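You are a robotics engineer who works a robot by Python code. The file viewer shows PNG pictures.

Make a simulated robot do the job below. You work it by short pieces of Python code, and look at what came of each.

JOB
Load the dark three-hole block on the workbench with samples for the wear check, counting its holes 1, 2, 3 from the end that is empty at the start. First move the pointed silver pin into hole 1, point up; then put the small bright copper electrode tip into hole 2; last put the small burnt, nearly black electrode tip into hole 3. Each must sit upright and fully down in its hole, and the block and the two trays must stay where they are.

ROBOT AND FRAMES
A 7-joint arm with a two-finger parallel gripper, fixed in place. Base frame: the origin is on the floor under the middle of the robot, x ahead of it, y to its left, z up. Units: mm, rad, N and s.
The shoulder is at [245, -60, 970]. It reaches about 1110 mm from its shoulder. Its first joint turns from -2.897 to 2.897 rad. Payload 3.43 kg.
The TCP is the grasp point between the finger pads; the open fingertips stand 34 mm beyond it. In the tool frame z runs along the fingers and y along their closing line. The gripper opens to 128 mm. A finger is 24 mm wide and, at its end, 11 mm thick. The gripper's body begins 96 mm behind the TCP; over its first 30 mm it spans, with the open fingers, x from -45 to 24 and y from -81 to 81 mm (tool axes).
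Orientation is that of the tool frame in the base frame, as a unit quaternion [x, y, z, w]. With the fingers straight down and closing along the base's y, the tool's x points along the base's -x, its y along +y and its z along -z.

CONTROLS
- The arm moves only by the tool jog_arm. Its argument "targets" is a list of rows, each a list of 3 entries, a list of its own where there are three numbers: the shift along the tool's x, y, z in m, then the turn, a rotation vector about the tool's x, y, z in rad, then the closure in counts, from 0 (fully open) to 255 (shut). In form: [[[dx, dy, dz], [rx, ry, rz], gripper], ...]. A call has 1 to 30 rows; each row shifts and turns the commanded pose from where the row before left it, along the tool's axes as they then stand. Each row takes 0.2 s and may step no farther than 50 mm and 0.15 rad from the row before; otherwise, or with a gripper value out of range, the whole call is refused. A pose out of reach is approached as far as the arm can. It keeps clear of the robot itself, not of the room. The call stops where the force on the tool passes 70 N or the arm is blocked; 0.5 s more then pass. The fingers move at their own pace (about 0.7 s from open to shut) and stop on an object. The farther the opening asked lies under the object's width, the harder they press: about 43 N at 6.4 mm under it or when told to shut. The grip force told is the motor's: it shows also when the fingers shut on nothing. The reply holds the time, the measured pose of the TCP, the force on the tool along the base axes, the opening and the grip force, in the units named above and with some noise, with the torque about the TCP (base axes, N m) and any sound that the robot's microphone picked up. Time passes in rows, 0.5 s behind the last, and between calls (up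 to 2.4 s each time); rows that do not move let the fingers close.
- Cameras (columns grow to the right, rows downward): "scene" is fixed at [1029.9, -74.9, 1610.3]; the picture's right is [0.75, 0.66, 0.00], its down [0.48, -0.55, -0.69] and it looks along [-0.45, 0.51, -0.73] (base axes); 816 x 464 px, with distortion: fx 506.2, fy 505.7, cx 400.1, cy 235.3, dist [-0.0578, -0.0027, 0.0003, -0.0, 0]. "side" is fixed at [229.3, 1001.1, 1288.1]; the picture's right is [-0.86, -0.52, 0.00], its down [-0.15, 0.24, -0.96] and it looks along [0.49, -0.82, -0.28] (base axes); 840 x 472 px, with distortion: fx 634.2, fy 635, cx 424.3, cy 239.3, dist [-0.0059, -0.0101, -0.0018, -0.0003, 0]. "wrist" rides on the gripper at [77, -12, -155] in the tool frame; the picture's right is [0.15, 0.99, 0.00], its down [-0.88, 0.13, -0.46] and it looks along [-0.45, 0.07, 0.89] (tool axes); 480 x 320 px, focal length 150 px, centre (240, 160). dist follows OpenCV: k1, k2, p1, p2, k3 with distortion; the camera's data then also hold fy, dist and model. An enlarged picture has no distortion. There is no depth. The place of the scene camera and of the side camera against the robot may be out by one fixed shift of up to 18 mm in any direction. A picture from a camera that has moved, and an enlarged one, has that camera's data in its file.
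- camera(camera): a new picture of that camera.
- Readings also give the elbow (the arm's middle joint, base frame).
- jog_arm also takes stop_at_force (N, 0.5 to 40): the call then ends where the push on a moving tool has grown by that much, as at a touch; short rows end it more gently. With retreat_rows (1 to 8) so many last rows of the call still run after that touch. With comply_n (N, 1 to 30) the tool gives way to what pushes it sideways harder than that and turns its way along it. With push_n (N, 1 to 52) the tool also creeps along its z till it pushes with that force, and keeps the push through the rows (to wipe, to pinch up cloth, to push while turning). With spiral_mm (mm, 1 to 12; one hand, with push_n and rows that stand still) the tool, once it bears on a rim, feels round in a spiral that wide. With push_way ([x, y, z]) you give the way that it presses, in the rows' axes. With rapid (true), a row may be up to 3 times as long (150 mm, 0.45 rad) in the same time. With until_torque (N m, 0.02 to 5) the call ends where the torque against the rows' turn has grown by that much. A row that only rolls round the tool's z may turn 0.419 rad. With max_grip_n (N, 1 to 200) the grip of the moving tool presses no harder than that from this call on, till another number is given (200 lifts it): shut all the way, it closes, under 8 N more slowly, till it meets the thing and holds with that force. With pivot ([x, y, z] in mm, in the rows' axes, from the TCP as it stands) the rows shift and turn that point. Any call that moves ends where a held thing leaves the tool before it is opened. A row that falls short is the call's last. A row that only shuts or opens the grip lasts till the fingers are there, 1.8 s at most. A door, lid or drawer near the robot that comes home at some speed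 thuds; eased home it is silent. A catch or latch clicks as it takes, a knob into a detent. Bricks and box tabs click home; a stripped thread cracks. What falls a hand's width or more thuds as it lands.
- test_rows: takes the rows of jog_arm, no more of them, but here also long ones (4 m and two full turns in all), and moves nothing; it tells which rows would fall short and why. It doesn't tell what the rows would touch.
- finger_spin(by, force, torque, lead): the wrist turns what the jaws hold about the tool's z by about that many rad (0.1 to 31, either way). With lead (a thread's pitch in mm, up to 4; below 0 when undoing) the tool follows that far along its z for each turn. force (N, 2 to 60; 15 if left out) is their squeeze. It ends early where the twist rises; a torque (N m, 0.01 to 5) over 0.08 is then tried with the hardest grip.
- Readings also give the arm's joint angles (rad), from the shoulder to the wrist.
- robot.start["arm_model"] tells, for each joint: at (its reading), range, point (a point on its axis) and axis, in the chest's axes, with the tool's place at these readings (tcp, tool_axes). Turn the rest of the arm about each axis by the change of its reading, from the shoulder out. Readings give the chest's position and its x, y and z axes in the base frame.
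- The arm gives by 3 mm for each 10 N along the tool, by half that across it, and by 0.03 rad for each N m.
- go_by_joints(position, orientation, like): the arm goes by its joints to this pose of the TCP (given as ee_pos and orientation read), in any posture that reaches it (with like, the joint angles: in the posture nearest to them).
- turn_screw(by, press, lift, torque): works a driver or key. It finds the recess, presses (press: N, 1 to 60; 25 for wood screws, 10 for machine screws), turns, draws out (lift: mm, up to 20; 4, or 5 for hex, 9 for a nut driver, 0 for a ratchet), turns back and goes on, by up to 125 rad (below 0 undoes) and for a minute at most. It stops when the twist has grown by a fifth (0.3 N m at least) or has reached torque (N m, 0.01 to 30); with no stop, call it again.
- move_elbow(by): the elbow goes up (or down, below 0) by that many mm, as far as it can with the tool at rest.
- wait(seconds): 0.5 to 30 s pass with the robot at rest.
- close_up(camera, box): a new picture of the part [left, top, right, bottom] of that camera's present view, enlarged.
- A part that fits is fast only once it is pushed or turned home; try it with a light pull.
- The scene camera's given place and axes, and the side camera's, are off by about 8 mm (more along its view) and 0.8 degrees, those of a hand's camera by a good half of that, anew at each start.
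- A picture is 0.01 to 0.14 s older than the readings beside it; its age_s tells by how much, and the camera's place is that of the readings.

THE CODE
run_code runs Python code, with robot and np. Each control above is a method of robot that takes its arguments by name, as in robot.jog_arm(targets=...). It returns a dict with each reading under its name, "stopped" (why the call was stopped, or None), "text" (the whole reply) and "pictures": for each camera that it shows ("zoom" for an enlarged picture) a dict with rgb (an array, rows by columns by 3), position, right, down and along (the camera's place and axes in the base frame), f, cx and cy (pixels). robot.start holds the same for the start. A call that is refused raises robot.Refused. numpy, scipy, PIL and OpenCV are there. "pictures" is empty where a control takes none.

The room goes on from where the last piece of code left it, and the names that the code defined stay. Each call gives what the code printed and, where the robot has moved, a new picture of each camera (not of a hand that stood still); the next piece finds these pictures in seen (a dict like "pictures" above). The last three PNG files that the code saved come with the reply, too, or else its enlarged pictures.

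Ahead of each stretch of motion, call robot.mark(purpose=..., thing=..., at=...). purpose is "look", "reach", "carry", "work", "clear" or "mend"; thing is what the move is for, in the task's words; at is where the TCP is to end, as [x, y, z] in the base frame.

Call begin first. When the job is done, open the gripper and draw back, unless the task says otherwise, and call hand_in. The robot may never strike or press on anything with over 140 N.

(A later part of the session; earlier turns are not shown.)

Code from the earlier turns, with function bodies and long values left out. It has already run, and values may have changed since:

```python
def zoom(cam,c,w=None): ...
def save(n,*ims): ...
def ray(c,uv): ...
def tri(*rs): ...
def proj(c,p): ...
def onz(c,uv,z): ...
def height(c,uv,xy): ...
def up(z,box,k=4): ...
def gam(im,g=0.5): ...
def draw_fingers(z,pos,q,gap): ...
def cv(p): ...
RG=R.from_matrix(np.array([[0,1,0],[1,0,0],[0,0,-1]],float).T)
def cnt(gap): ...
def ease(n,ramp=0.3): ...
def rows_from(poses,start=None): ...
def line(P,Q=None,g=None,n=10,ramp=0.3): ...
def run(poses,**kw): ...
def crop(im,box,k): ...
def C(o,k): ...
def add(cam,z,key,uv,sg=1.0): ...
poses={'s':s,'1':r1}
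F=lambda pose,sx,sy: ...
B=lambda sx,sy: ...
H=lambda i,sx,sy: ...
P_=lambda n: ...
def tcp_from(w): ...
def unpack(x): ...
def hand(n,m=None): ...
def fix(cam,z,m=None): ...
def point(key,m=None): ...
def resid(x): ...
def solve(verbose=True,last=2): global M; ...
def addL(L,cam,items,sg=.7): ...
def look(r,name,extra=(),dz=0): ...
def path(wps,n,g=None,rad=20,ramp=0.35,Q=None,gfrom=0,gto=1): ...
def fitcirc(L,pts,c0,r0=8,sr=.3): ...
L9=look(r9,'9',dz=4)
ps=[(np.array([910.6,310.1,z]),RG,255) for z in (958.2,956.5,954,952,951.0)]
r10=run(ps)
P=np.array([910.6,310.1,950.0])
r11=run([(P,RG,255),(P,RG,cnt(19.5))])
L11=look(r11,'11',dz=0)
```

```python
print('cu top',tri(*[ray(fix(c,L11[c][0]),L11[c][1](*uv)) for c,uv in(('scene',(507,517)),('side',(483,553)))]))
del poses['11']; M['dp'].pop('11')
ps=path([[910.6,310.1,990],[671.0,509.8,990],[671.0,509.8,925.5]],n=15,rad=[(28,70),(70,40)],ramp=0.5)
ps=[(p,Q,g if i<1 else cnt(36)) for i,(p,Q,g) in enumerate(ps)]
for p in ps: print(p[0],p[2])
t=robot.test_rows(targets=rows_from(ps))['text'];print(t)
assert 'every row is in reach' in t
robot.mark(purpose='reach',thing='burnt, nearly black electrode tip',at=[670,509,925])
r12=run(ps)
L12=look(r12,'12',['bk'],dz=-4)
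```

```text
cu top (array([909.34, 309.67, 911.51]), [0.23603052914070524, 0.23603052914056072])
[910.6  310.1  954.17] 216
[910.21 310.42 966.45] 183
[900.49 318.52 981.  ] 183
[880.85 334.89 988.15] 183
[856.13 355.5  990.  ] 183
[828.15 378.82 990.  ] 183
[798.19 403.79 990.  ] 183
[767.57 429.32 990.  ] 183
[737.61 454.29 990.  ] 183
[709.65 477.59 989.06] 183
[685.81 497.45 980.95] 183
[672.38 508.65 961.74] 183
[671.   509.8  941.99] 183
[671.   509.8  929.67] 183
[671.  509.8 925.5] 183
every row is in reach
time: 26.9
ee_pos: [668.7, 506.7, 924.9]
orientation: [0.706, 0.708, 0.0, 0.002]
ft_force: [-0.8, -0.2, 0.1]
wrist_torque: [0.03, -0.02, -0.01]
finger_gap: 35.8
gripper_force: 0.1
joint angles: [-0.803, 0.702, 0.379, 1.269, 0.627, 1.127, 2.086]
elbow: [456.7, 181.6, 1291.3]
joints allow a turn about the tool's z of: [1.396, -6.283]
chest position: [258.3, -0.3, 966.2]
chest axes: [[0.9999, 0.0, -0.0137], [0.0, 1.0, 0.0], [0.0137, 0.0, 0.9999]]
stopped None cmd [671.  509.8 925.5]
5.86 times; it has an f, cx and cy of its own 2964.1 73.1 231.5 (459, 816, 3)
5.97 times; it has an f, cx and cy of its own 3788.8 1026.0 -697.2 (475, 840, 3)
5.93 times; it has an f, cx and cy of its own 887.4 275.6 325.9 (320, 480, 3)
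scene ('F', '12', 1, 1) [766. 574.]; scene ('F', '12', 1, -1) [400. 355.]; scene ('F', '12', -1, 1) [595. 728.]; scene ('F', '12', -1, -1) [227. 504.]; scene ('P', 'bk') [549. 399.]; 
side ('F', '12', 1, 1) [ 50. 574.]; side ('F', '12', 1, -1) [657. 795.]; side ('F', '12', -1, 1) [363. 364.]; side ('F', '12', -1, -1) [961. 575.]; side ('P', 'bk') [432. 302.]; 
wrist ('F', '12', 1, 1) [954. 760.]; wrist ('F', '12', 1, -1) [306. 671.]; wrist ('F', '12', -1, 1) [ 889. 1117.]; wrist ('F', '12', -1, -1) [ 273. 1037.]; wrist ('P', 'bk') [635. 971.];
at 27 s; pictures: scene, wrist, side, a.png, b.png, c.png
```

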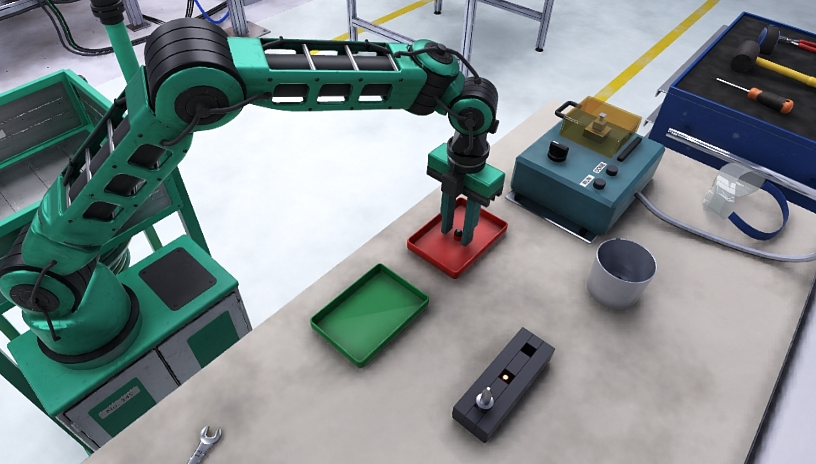

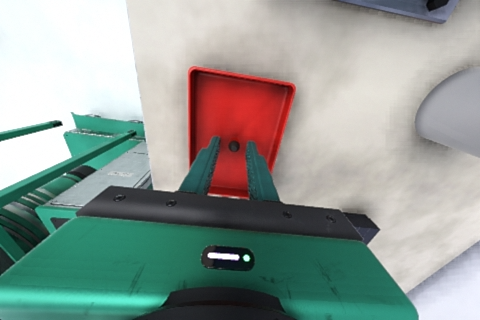

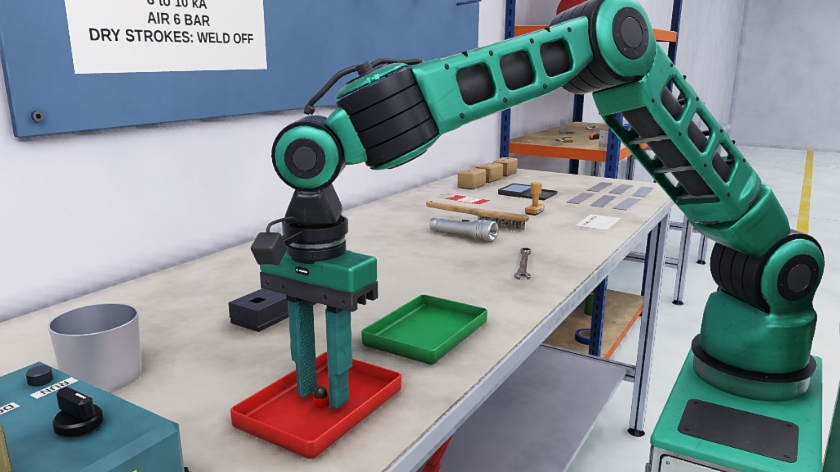

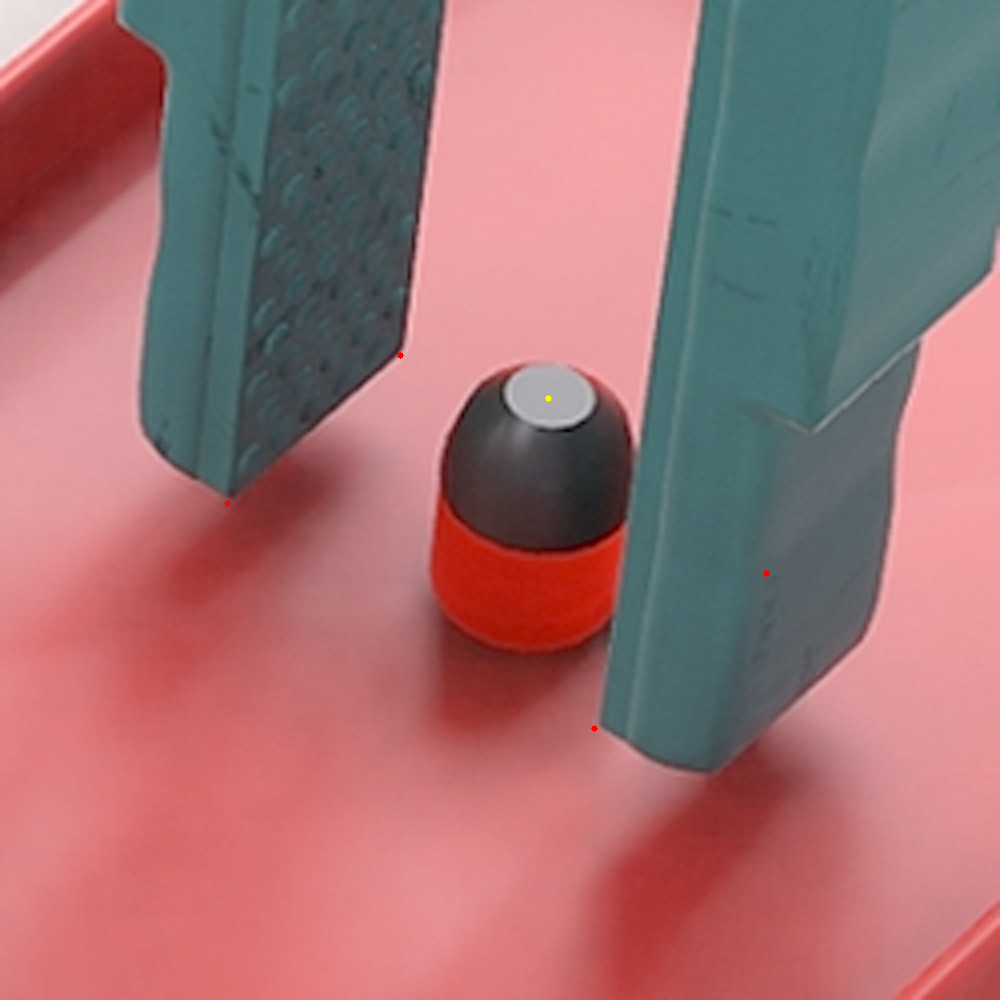

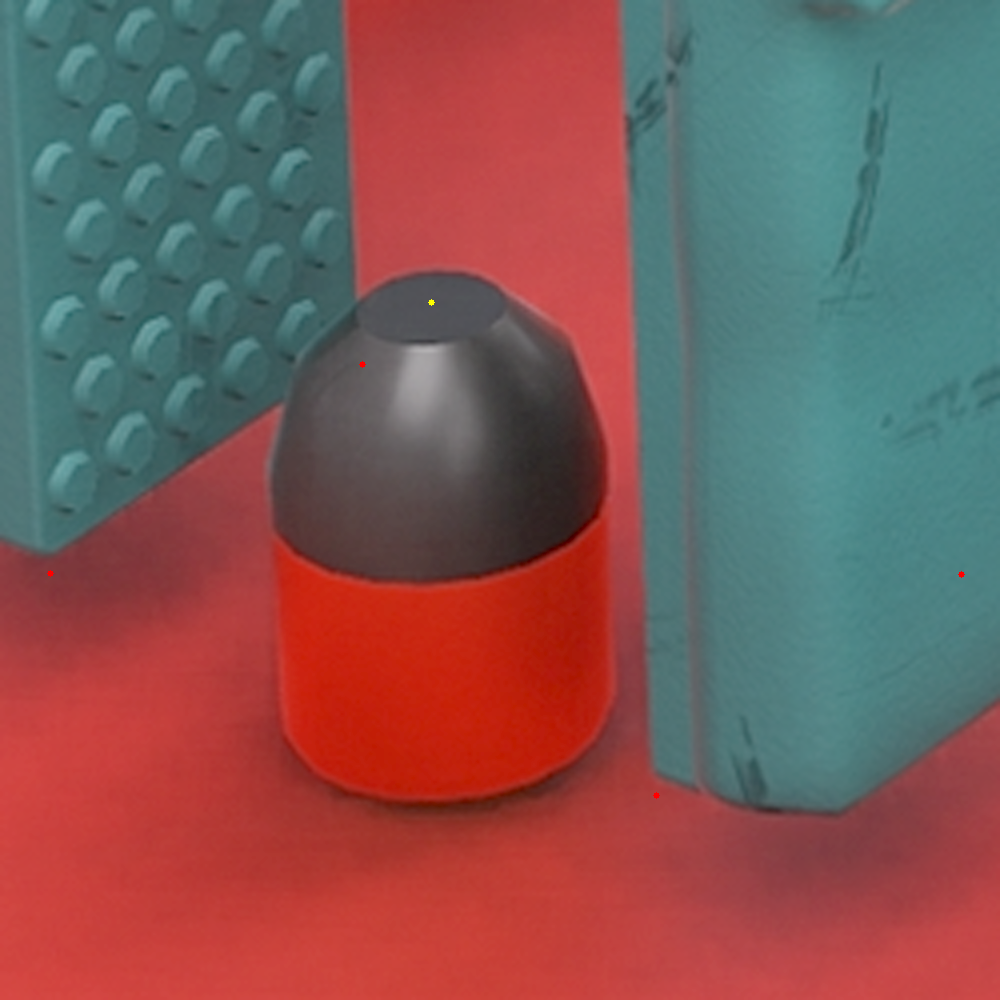

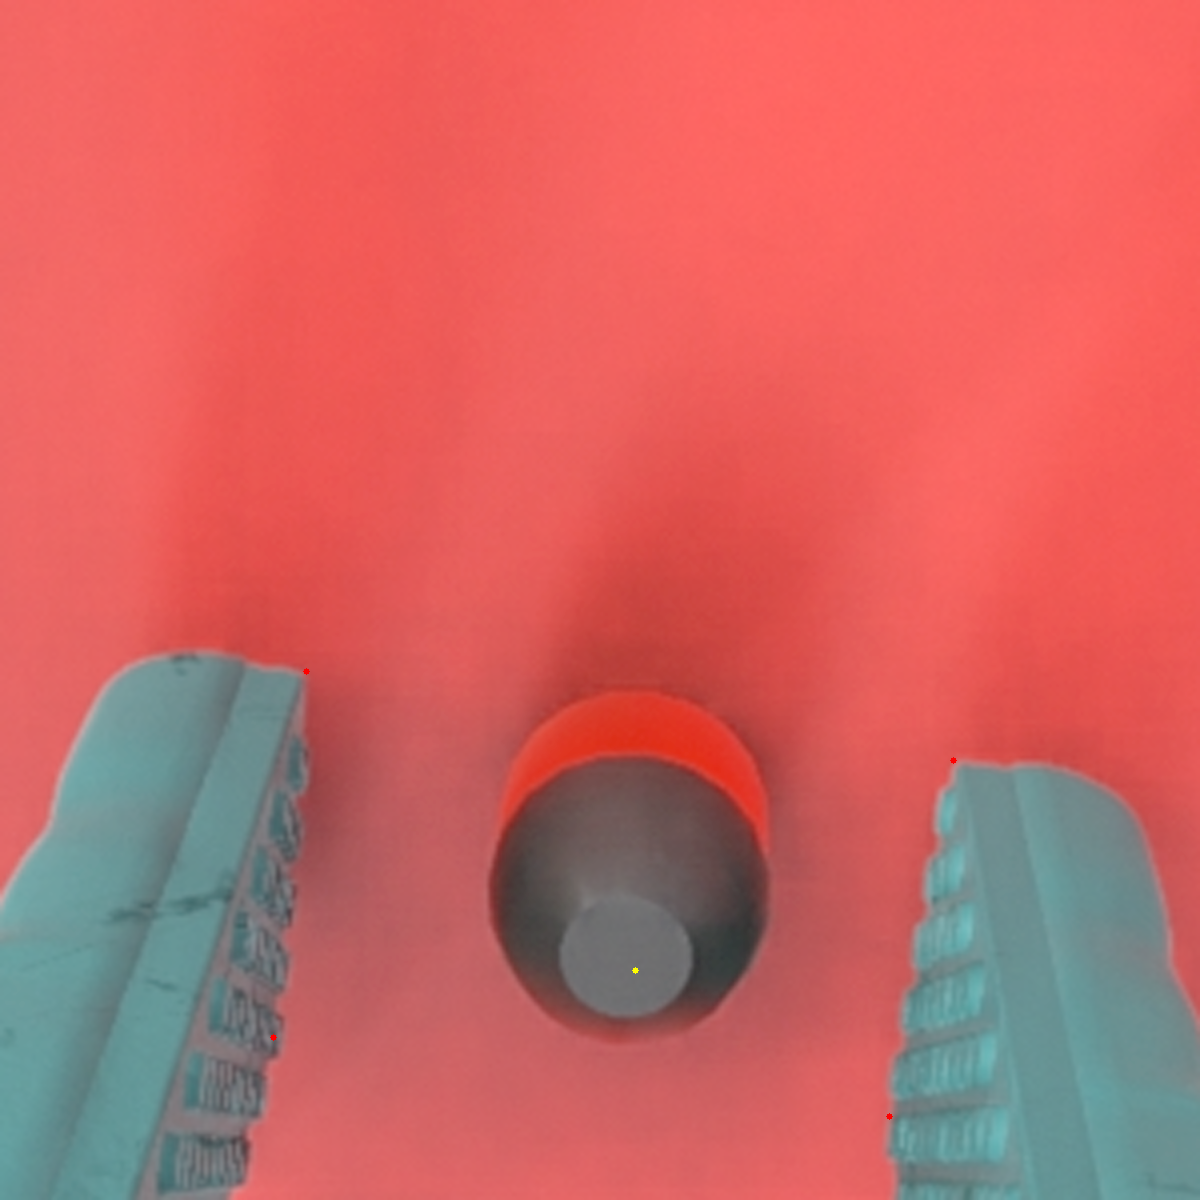

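```python
del poses['12']; M['dp'].pop('12')
P=np.array([672.0,512.0,925.3])
r13=run([(P,RG,cnt(24)),(P,RG,255)])
L13=look(r13,'13',['bk'],dz=-4)
```

```text
time: 27.8
ee_pos: [671.0, 508.0, 924.9]
orientation: [0.706, 0.708, 0.0, 0.001]
ft_force: [0.6, -0.1, 1.2]
wrist_torque: [0.0, -0.05, 0.04]
finger_gap: 14.0
gripper_force: 42.5
joint angles: [-0.808, 0.707, 0.372, 1.255, 0.628, 1.134, 2.082]
elbow: [461.4, 187.2, 1287.8]
joints allow a turn about the tool's z of: [1.396, -6.283]
chest position: [258.3, -0.3, 966.2]
chest axes: [[0.9999, 0.0, -0.0137], [0.0, 1.0, 0.0], [0.0137, 0.0, 0.9999]]
stopped None cmd [672.  512.  925.3]
5.86 times; it has an f, cx and cy of its own 2964.1 67.5 231.5 (459, 816, 3)
5.97 times; it has an f, cx and cy of its own 3788.8 1038.2 -697.2 (475, 840, 3)
5.93 times; it has an f, cx and cy of its own 887.4 275.6 325.9 (320, 480, 3)
scene ('F', '13', 1, 1) [660. 506.]; scene ('F', '13', 1, -1) [507. 414.]; scene ('F', '13', -1, 1) [489. 659.]; scene ('F', '13', -1, -1) [334. 565.]; scene ('P', 'bk') [519. 391.]; 
side ('F', '13', 1, 1) [222. 636.]; side ('F', '13', 1, -1) [475. 729.]; side ('F', '13', -1, 1) [533. 424.]; side ('F', '13', -1, -1) [783. 512.]; side ('P', 'bk') [485. 302.]; 
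wrist ('F', '13', 1, 1) [763. 735.]; wrist ('F', '13', 1, -1) [492. 697.]; wrist ('F', '13', -1, 1) [ 708. 1094.]; wrist ('F', '13', -1, -1) [ 450. 1061.]; wrist ('P', 'bk') [587. 987.];
at 28 s; pictures: scene, wrist, side, a.png, b.png, c.png
```

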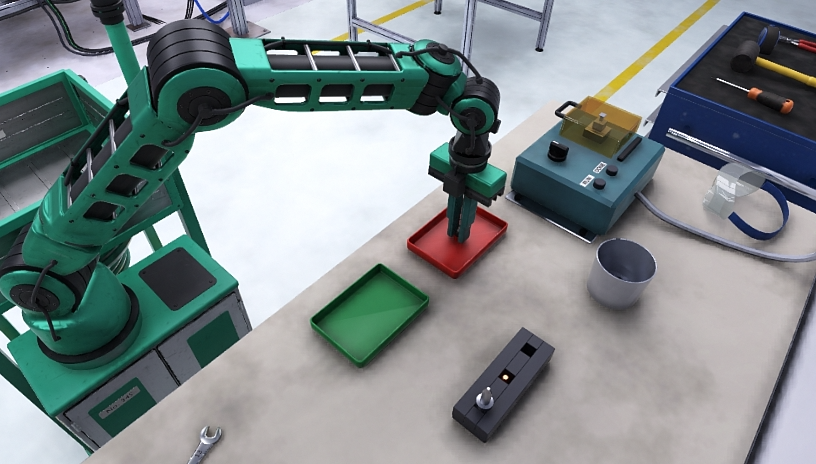

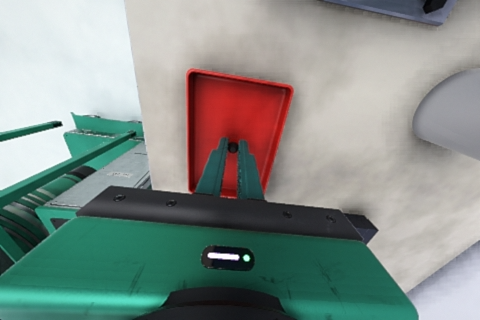

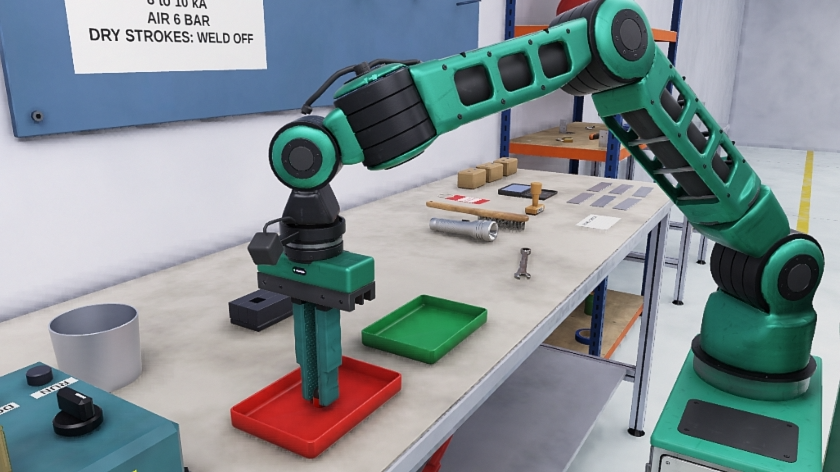

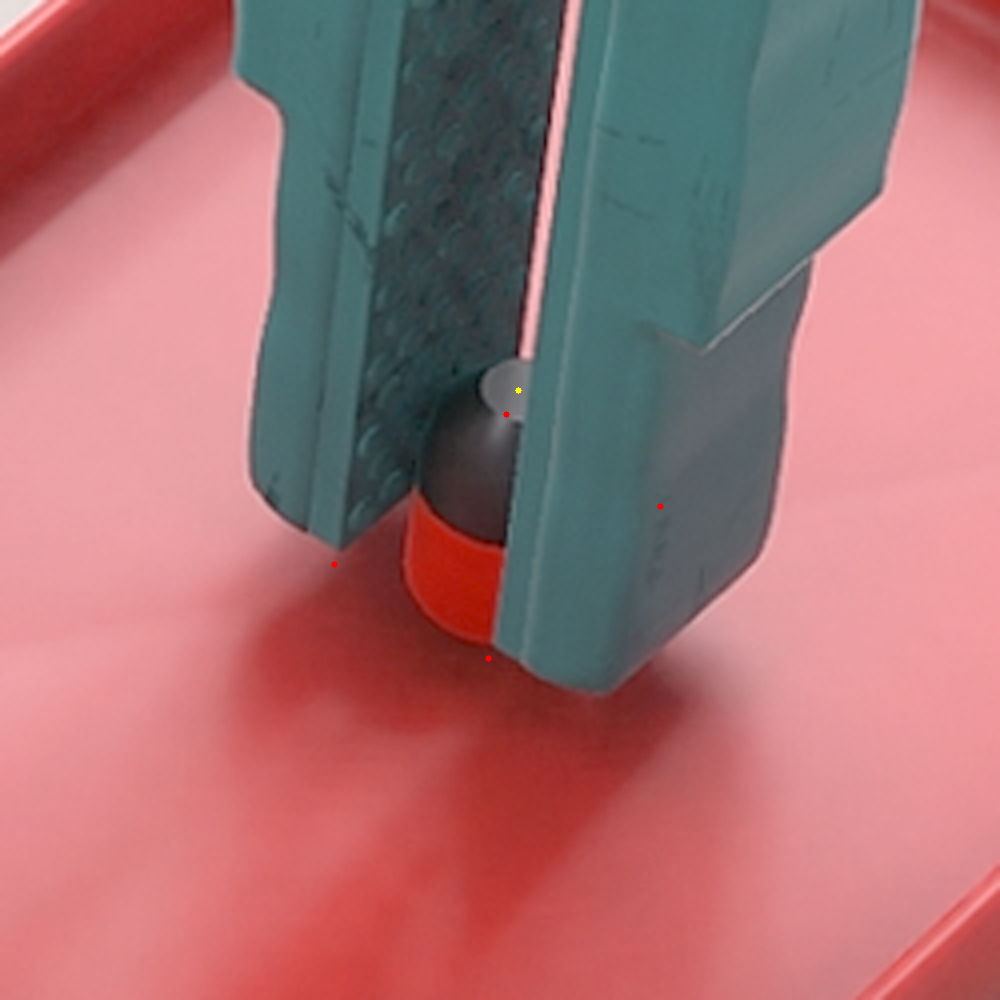

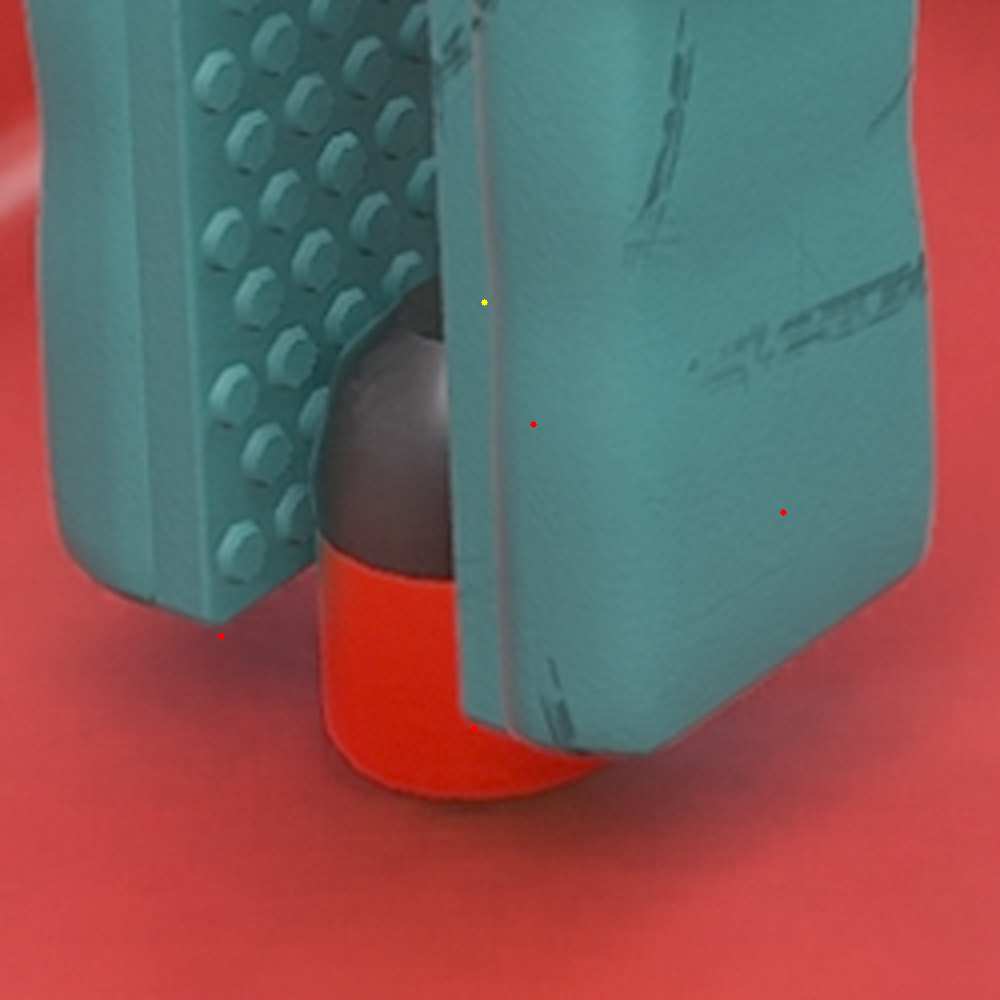

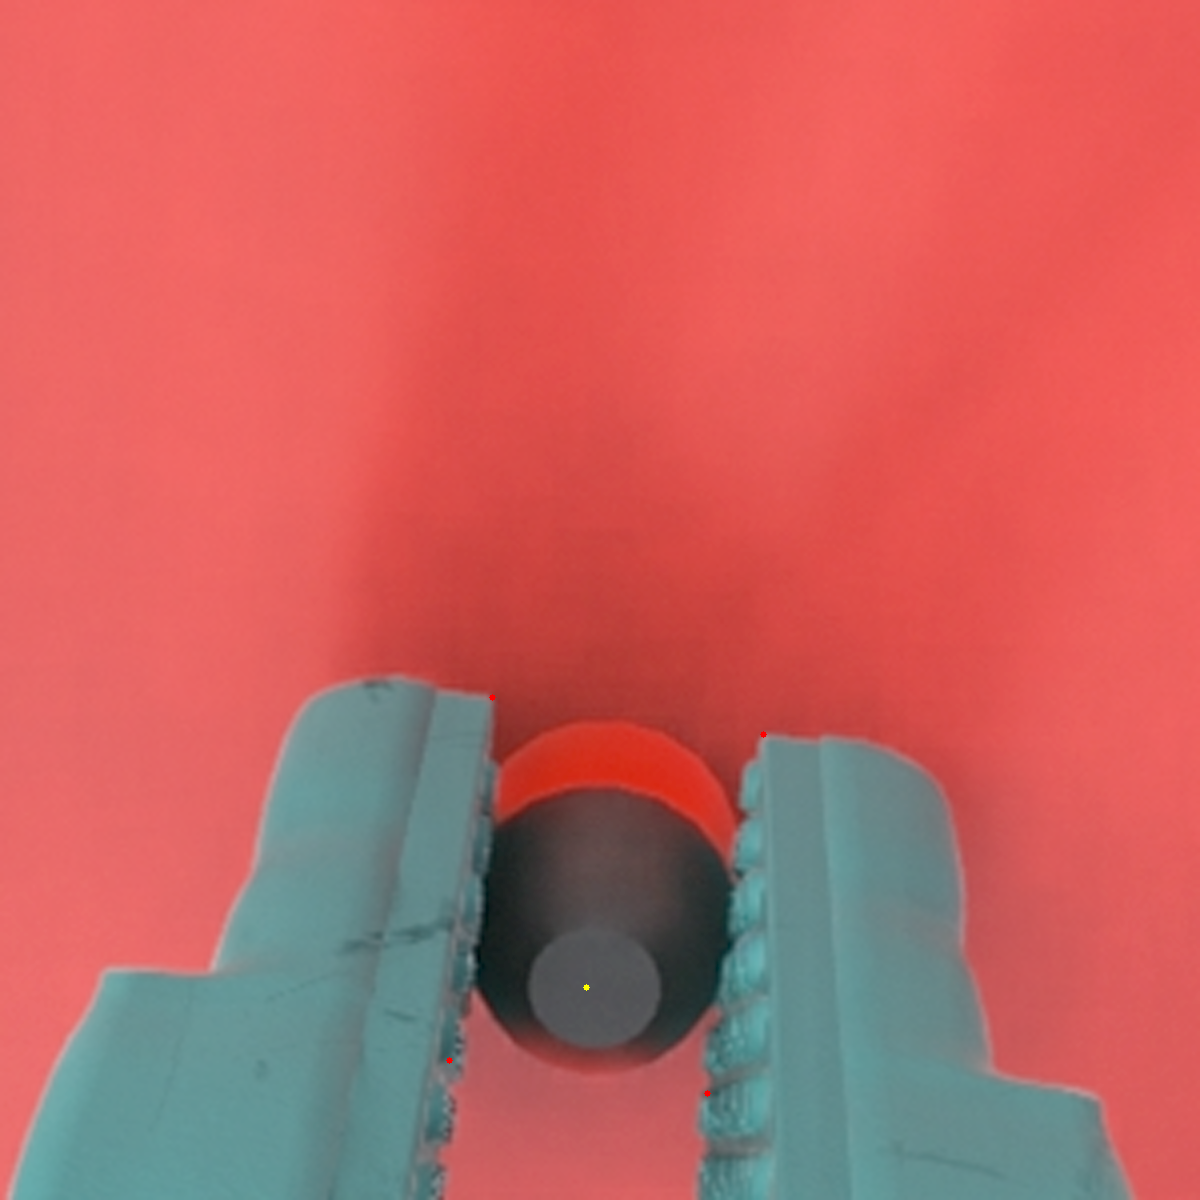

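```python
del poses['13']; M['dp'].pop('13')
ps=path([[672,512,979],[911.0,370.0,979],[911.0,370.0,959.5]],n=16,rad=[(38,50),(40,15)],ramp=0.5)
robot.mark(purpose='carry',thing='burnt, nearly black electrode tip',at=[910,369,949])
r14=run(ps)
L14=look(r14,'14',dz=4)
```

```text
time: 31.5
ee_pos: [910.5, 369.8, 957.9]
orientation: [0.706, 0.709, -0.002, 0.001]
ft_force: [0.2, -0.2, 0.1]
wrist_torque: [0.05, -0.04, 0.0]
finger_gap: 14.0
gripper_force: 42.9
joint angles: [-0.613, 0.888, 0.059, 0.792, 0.45, 1.44, 1.77]
elbow: [553.6, 161.0, 1224.4]
joints allow a turn about the tool's z of: [1.745, -6.109]
chest position: [258.4, -0.3, 966.1]
chest axes: [[0.9999, 0.0, -0.0138], [0.0, 1.0, 0.0], [0.0138, 0.0, 0.9999]]
stopped None cmd [911.  370.  959.5]
5.73 times; it has an f, cx and cy of its own 2899.5 -345.1 -429.1 (459, 816, 3)
5.99 times; it has an f, cx and cy of its own 3795.8 1422.1 -108.9 (475, 840, 3)
5.93 times; it has an f, cx and cy of its own 887.4 275.6 325.9 (320, 480, 3)
scene ('F', '14', 1, 1) [706. 425.]; scene ('F', '14', 1, -1) [500. 288.]; scene ('F', '14', -1, 1) [520. 656.]; scene ('F', '14', -1, -1) [313. 514.]; scene ('H', 3, -1, 1) [438. 368.]; scene ('H', 3, 1, 1) [682. 533.]; scene ('H', 3, 1, -1) [531. 719.]; scene ('H', 3, -1, -1) [286. 551.]; 
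side ('F', '14', 1, 1) [272. 475.]; side ('F', '14', 1, -1) [455. 524.]; side ('F', '14', -1, 1) [542. 359.]; side ('F', '14', -1, -1) [722. 407.]; side ('H', 2, 1, 1) [962. 314.]; side ('H', 3, -1, 1) [504. 665.]; side ('H', 3, 1, 1) [288. 604.]; side ('H', 3, 1, -1) [506. 510.]; side ('H', 3, -1, -1) [721. 569.]; 
wrist ('F', '14', 1, 1) [759. 735.]; wrist ('F', '14', 1, -1) [488. 697.]; wrist ('F', '14', -1, 1) [ 704. 1094.]; wrist ('F', '14', -1, -1) [ 446. 1061.]; wrist ('H', 3, -1, 1) [468. 666.]; wrist ('H', 3, 1, 1) [778. 710.]; wrist ('H', 3, 1, -1) [733. 992.]; wrist ('H', 3, -1, -1) [435. 952.];
at 31 s; pictures: scene, wrist, side, a.png, b.png, c.png
```

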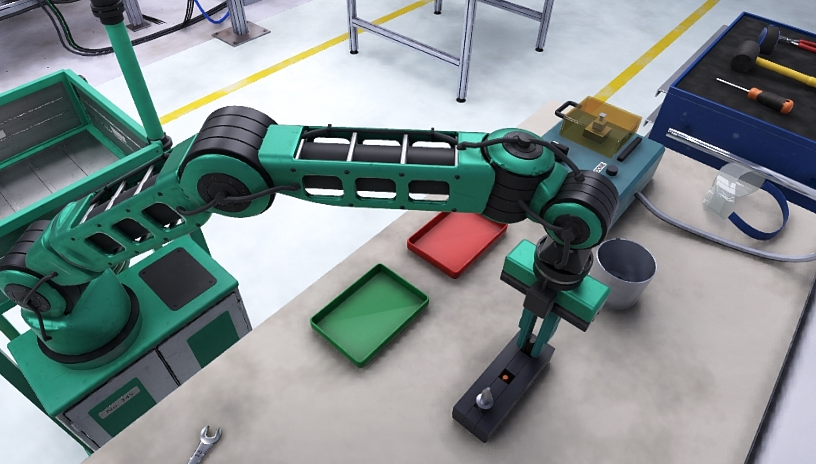

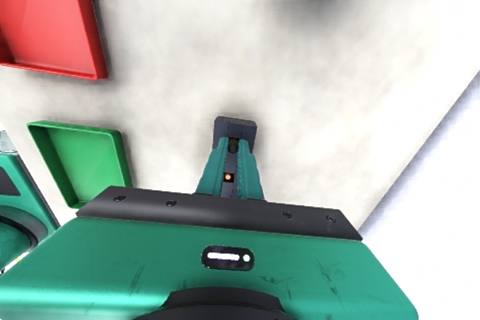

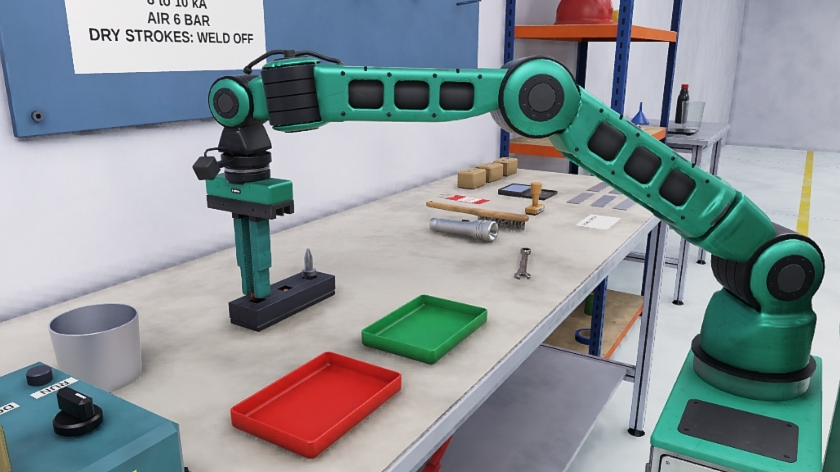

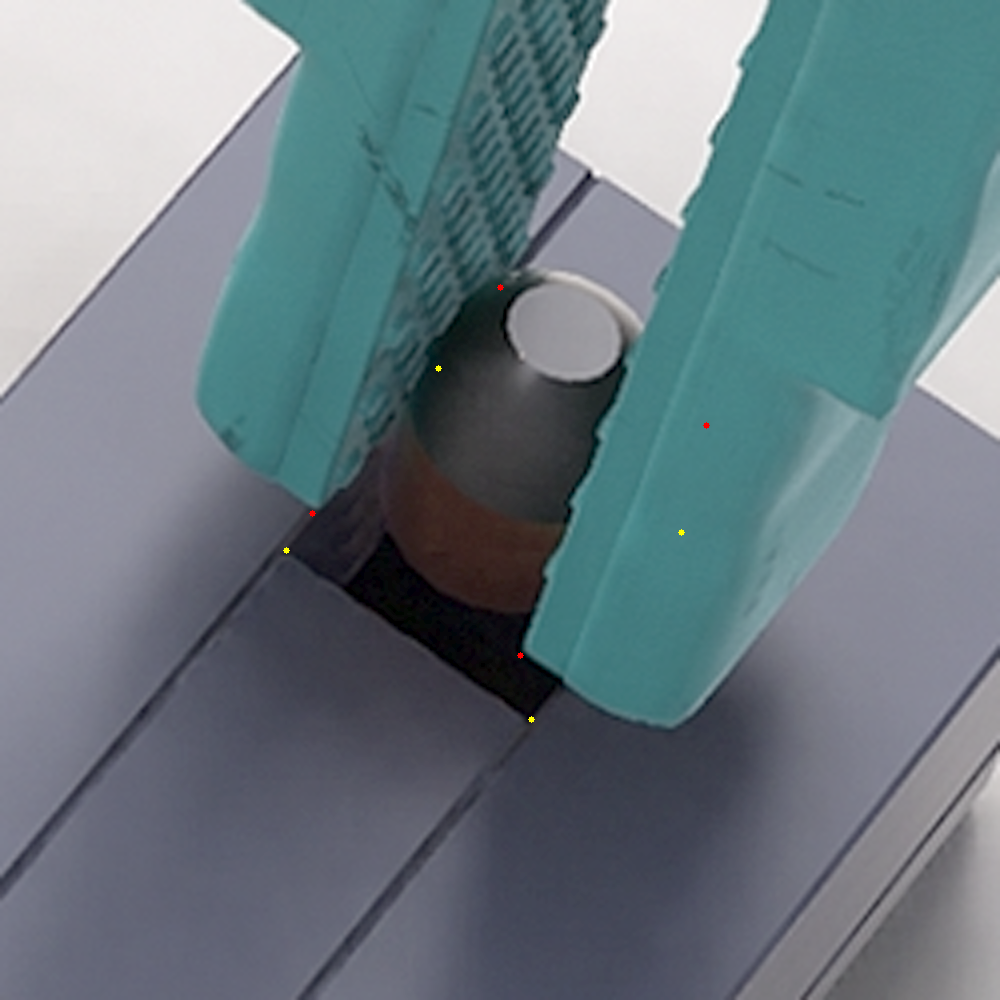

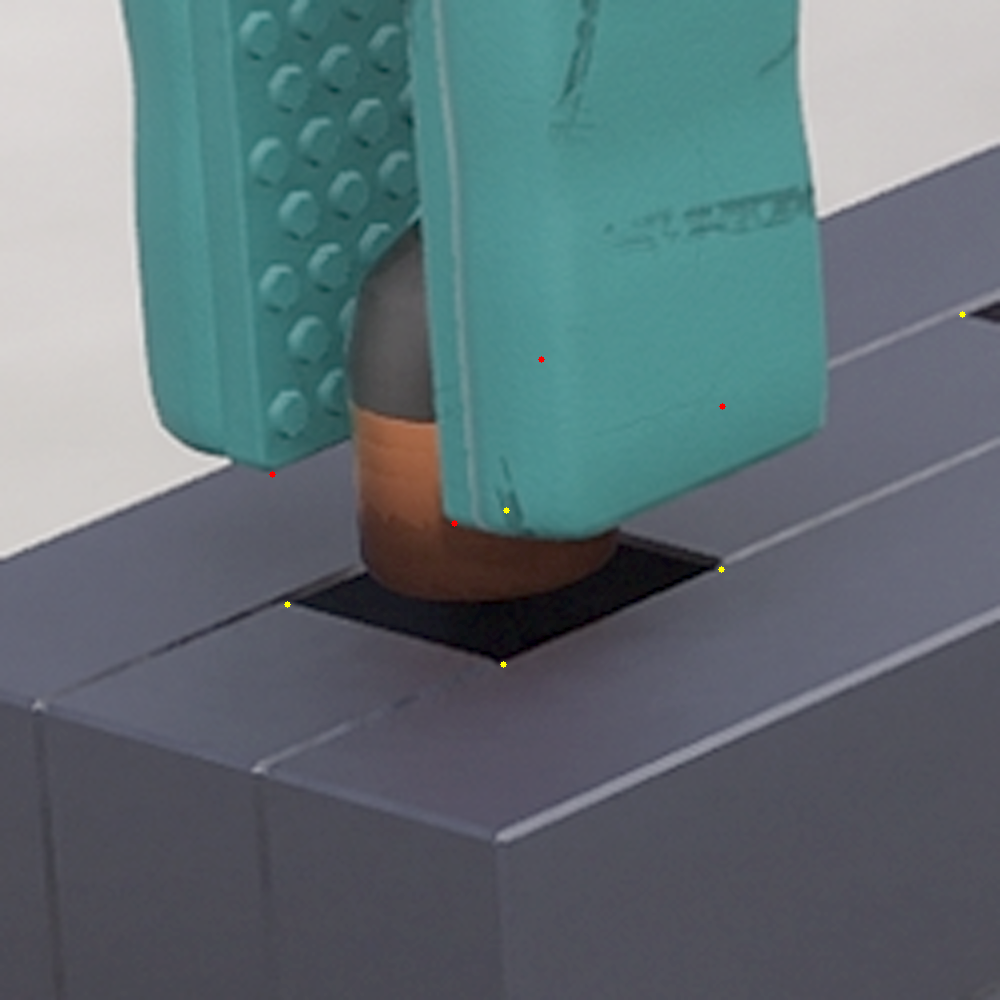

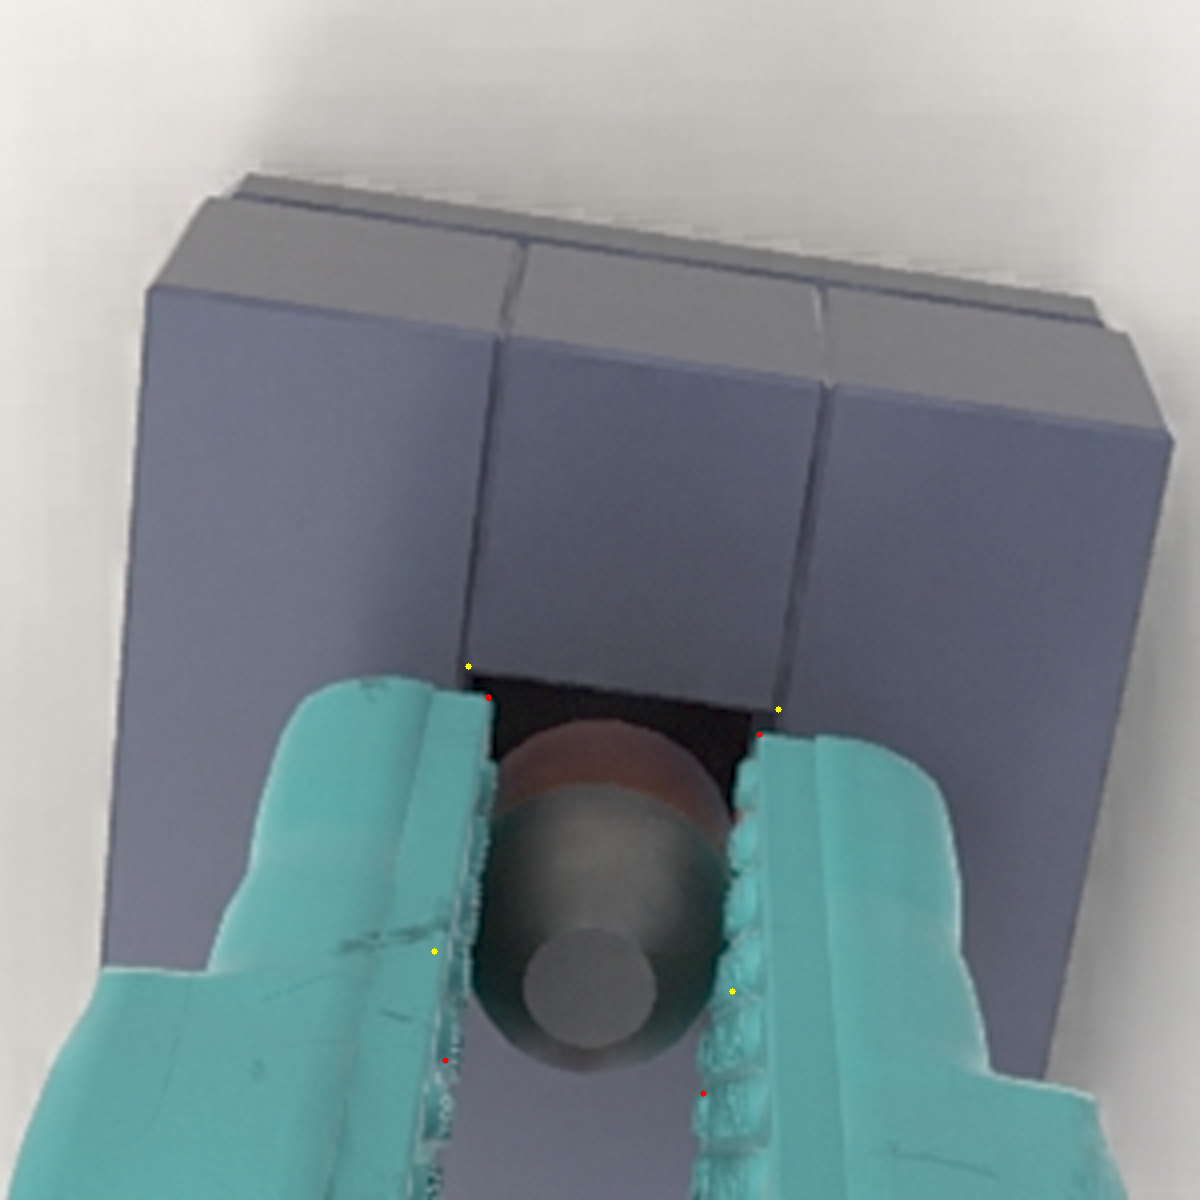

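```python
addL(L14,'scene',[(F('14',-1,-1),(317,509)),(F('14',-1,1),(524,649)),(H(3,-1,-1),(285,552)),(H(3,1,-1),(529,719))])
addL(L14,'side',[(F('14',1,1),(268,471)),(F('14',1,-1),(447,521)),(H(3,1,1),(288,603)),(H(3,-1,1),(502,663)),(H(3,-1,-1),(721,565))])
addL(L14,'wrist',[(F('14',1,-1),(489,697)),(F('14',1,1),(759,735)),(H(3,-1,1),(468,671)),(H(3,1,1),(778,712)),(B(-1,1),(146,289)),(B(1,1),(1175,440))])
solve(last=1)
fitcirc(L14,{'scene':[(381,500),(395,550),(435,590),(485,610),(530,612)],'side':[(362,560),(390,588),(460,602),(540,595),(595,575),(617,550)],'wrist':[(505,760),(550,728),(610,719),(670,735),(715,776)]},[911,371,916])
print(tri(*[ray(fix(c,L14[c][0]),L14[c][1](*uv)) for c,uv in(('scene',(564,331)),('wrist',(590,987)))]))
```

```text
cost 42.7281221620078 318
blk [910.39 310.06 914.2 ] 0.05721358202405313 [11.57  0.85  9.39] [29.84 89.46]
pin [910.43 370.07 964.57]
cu [670.51 269.86 906.  ]
bk [670.42 509.14 906.34]
pose 14 dp [ 0.02  0.34  0.25 -0.18 -0.42 -1.51] true [910.52 370.14 958.15] tilt [-4.42  1.    2.73] tip [910.48 369.99 924.15]
hole 1 [910.45 250.06 914.2 ]
hole 2 [910.39 310.06 914.2 ]
hole 3 [910.33 370.06 914.2 ]
side ('H', 2, 1, 1) [-3.03  0.93]
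circle [910.32 371.01 916.61   7.74] [-0.13 -0.05  0.13  0.07 -0.11 -0.26  0.22 -0.14  0.06  0.17  0.17  0.02
 -0.1  -0.11 -0.15  0.01  0.14]
(array([910.33, 371.02, 938.92]), [0.012541383357363272, 0.012541383357300978])
at 31 s; pictures: none, as the robot has not moved
```

```python
ps=[(np.array([911.0,369.1,z]),RG,255) for z in (958.8,956.5,953.7,951.4,950.2)]
r15=run(ps)
L15=look(r15,'15',dz=0)
```

```text
time: 32.6
ee_pos: [910.0, 368.2, 950.2]
orientation: [0.706, 0.709, -0.002, 0.001]
ft_force: [-0.5, -0.7, -0.9]
wrist_torque: [0.02, 0.01, -0.02]
finger_gap: 14.1
gripper_force: 43.1
joint angles: [-0.604, 0.885, 0.075, 0.817, 0.457, 1.415, 1.766]
elbow: [553.7, 158.2, 1227.2]
joints allow a turn about the tool's z of: [1.745, -6.109]
chest position: [258.4, -0.3, 966.1]
chest axes: [[0.9999, 0.0, -0.0139], [0.0, 1.0, 0.0], [0.0139, 0.0, 0.9999]]
stopped None cmd [911.  369.1 950.2]
5.80 times; it has an f, cx and cy of its own 2934.7 -348.2 -446.0 (459, 816, 3)
5.99 times; it has an f, cx and cy of its own 3795.8 1416.2 -117.9 (475, 840, 3)
5.93 times; it has an f, cx and cy of its own 887.4 275.6 325.9 (320, 480, 3)
scene ('F', '15', 1, 1) [698. 458.]; scene ('F', '15', 1, -1) [490. 318.]; scene ('F', '15', -1, 1) [510. 691.]; scene ('F', '15', -1, -1) [301. 547.]; scene ('H', 3, -1, 1) [469. 326.]; scene ('H', 3, 1, 1) [715. 493.]; scene ('H', 3, 1, -1) [563. 682.]; scene ('H', 3, -1, -1) [315. 511.]; 
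side ('F', '15', 1, 1) [277. 538.]; side ('F', '15', 1, -1) [460. 588.]; side ('F', '15', -1, 1) [545. 421.]; side ('F', '15', -1, -1) [726. 469.]; side ('H', 2, 1, 1) [935. 270.]; side ('H', 3, -1, 1) [476. 620.]; side ('H', 3, 1, 1) [260. 559.]; side ('H', 3, 1, -1) [478. 465.]; side ('H', 3, -1, -1) [693. 524.]; 
wrist ('F', '15', 1, 1) [760. 735.]; wrist ('F', '15', 1, -1) [488. 697.]; wrist ('F', '15', -1, 1) [ 705. 1094.]; wrist ('F', '15', -1, -1) [ 445. 1060.]; wrist ('H', 3, -1, 1) [471. 686.]; wrist ('H', 3, 1, 1) [792. 731.]; wrist ('H', 3, 1, -1) [ 745. 1022.]; wrist ('H', 3, -1, -1) [436. 980.];
at 33 s; pictures: scene, wrist, side, a.png, b.png, c.png
```

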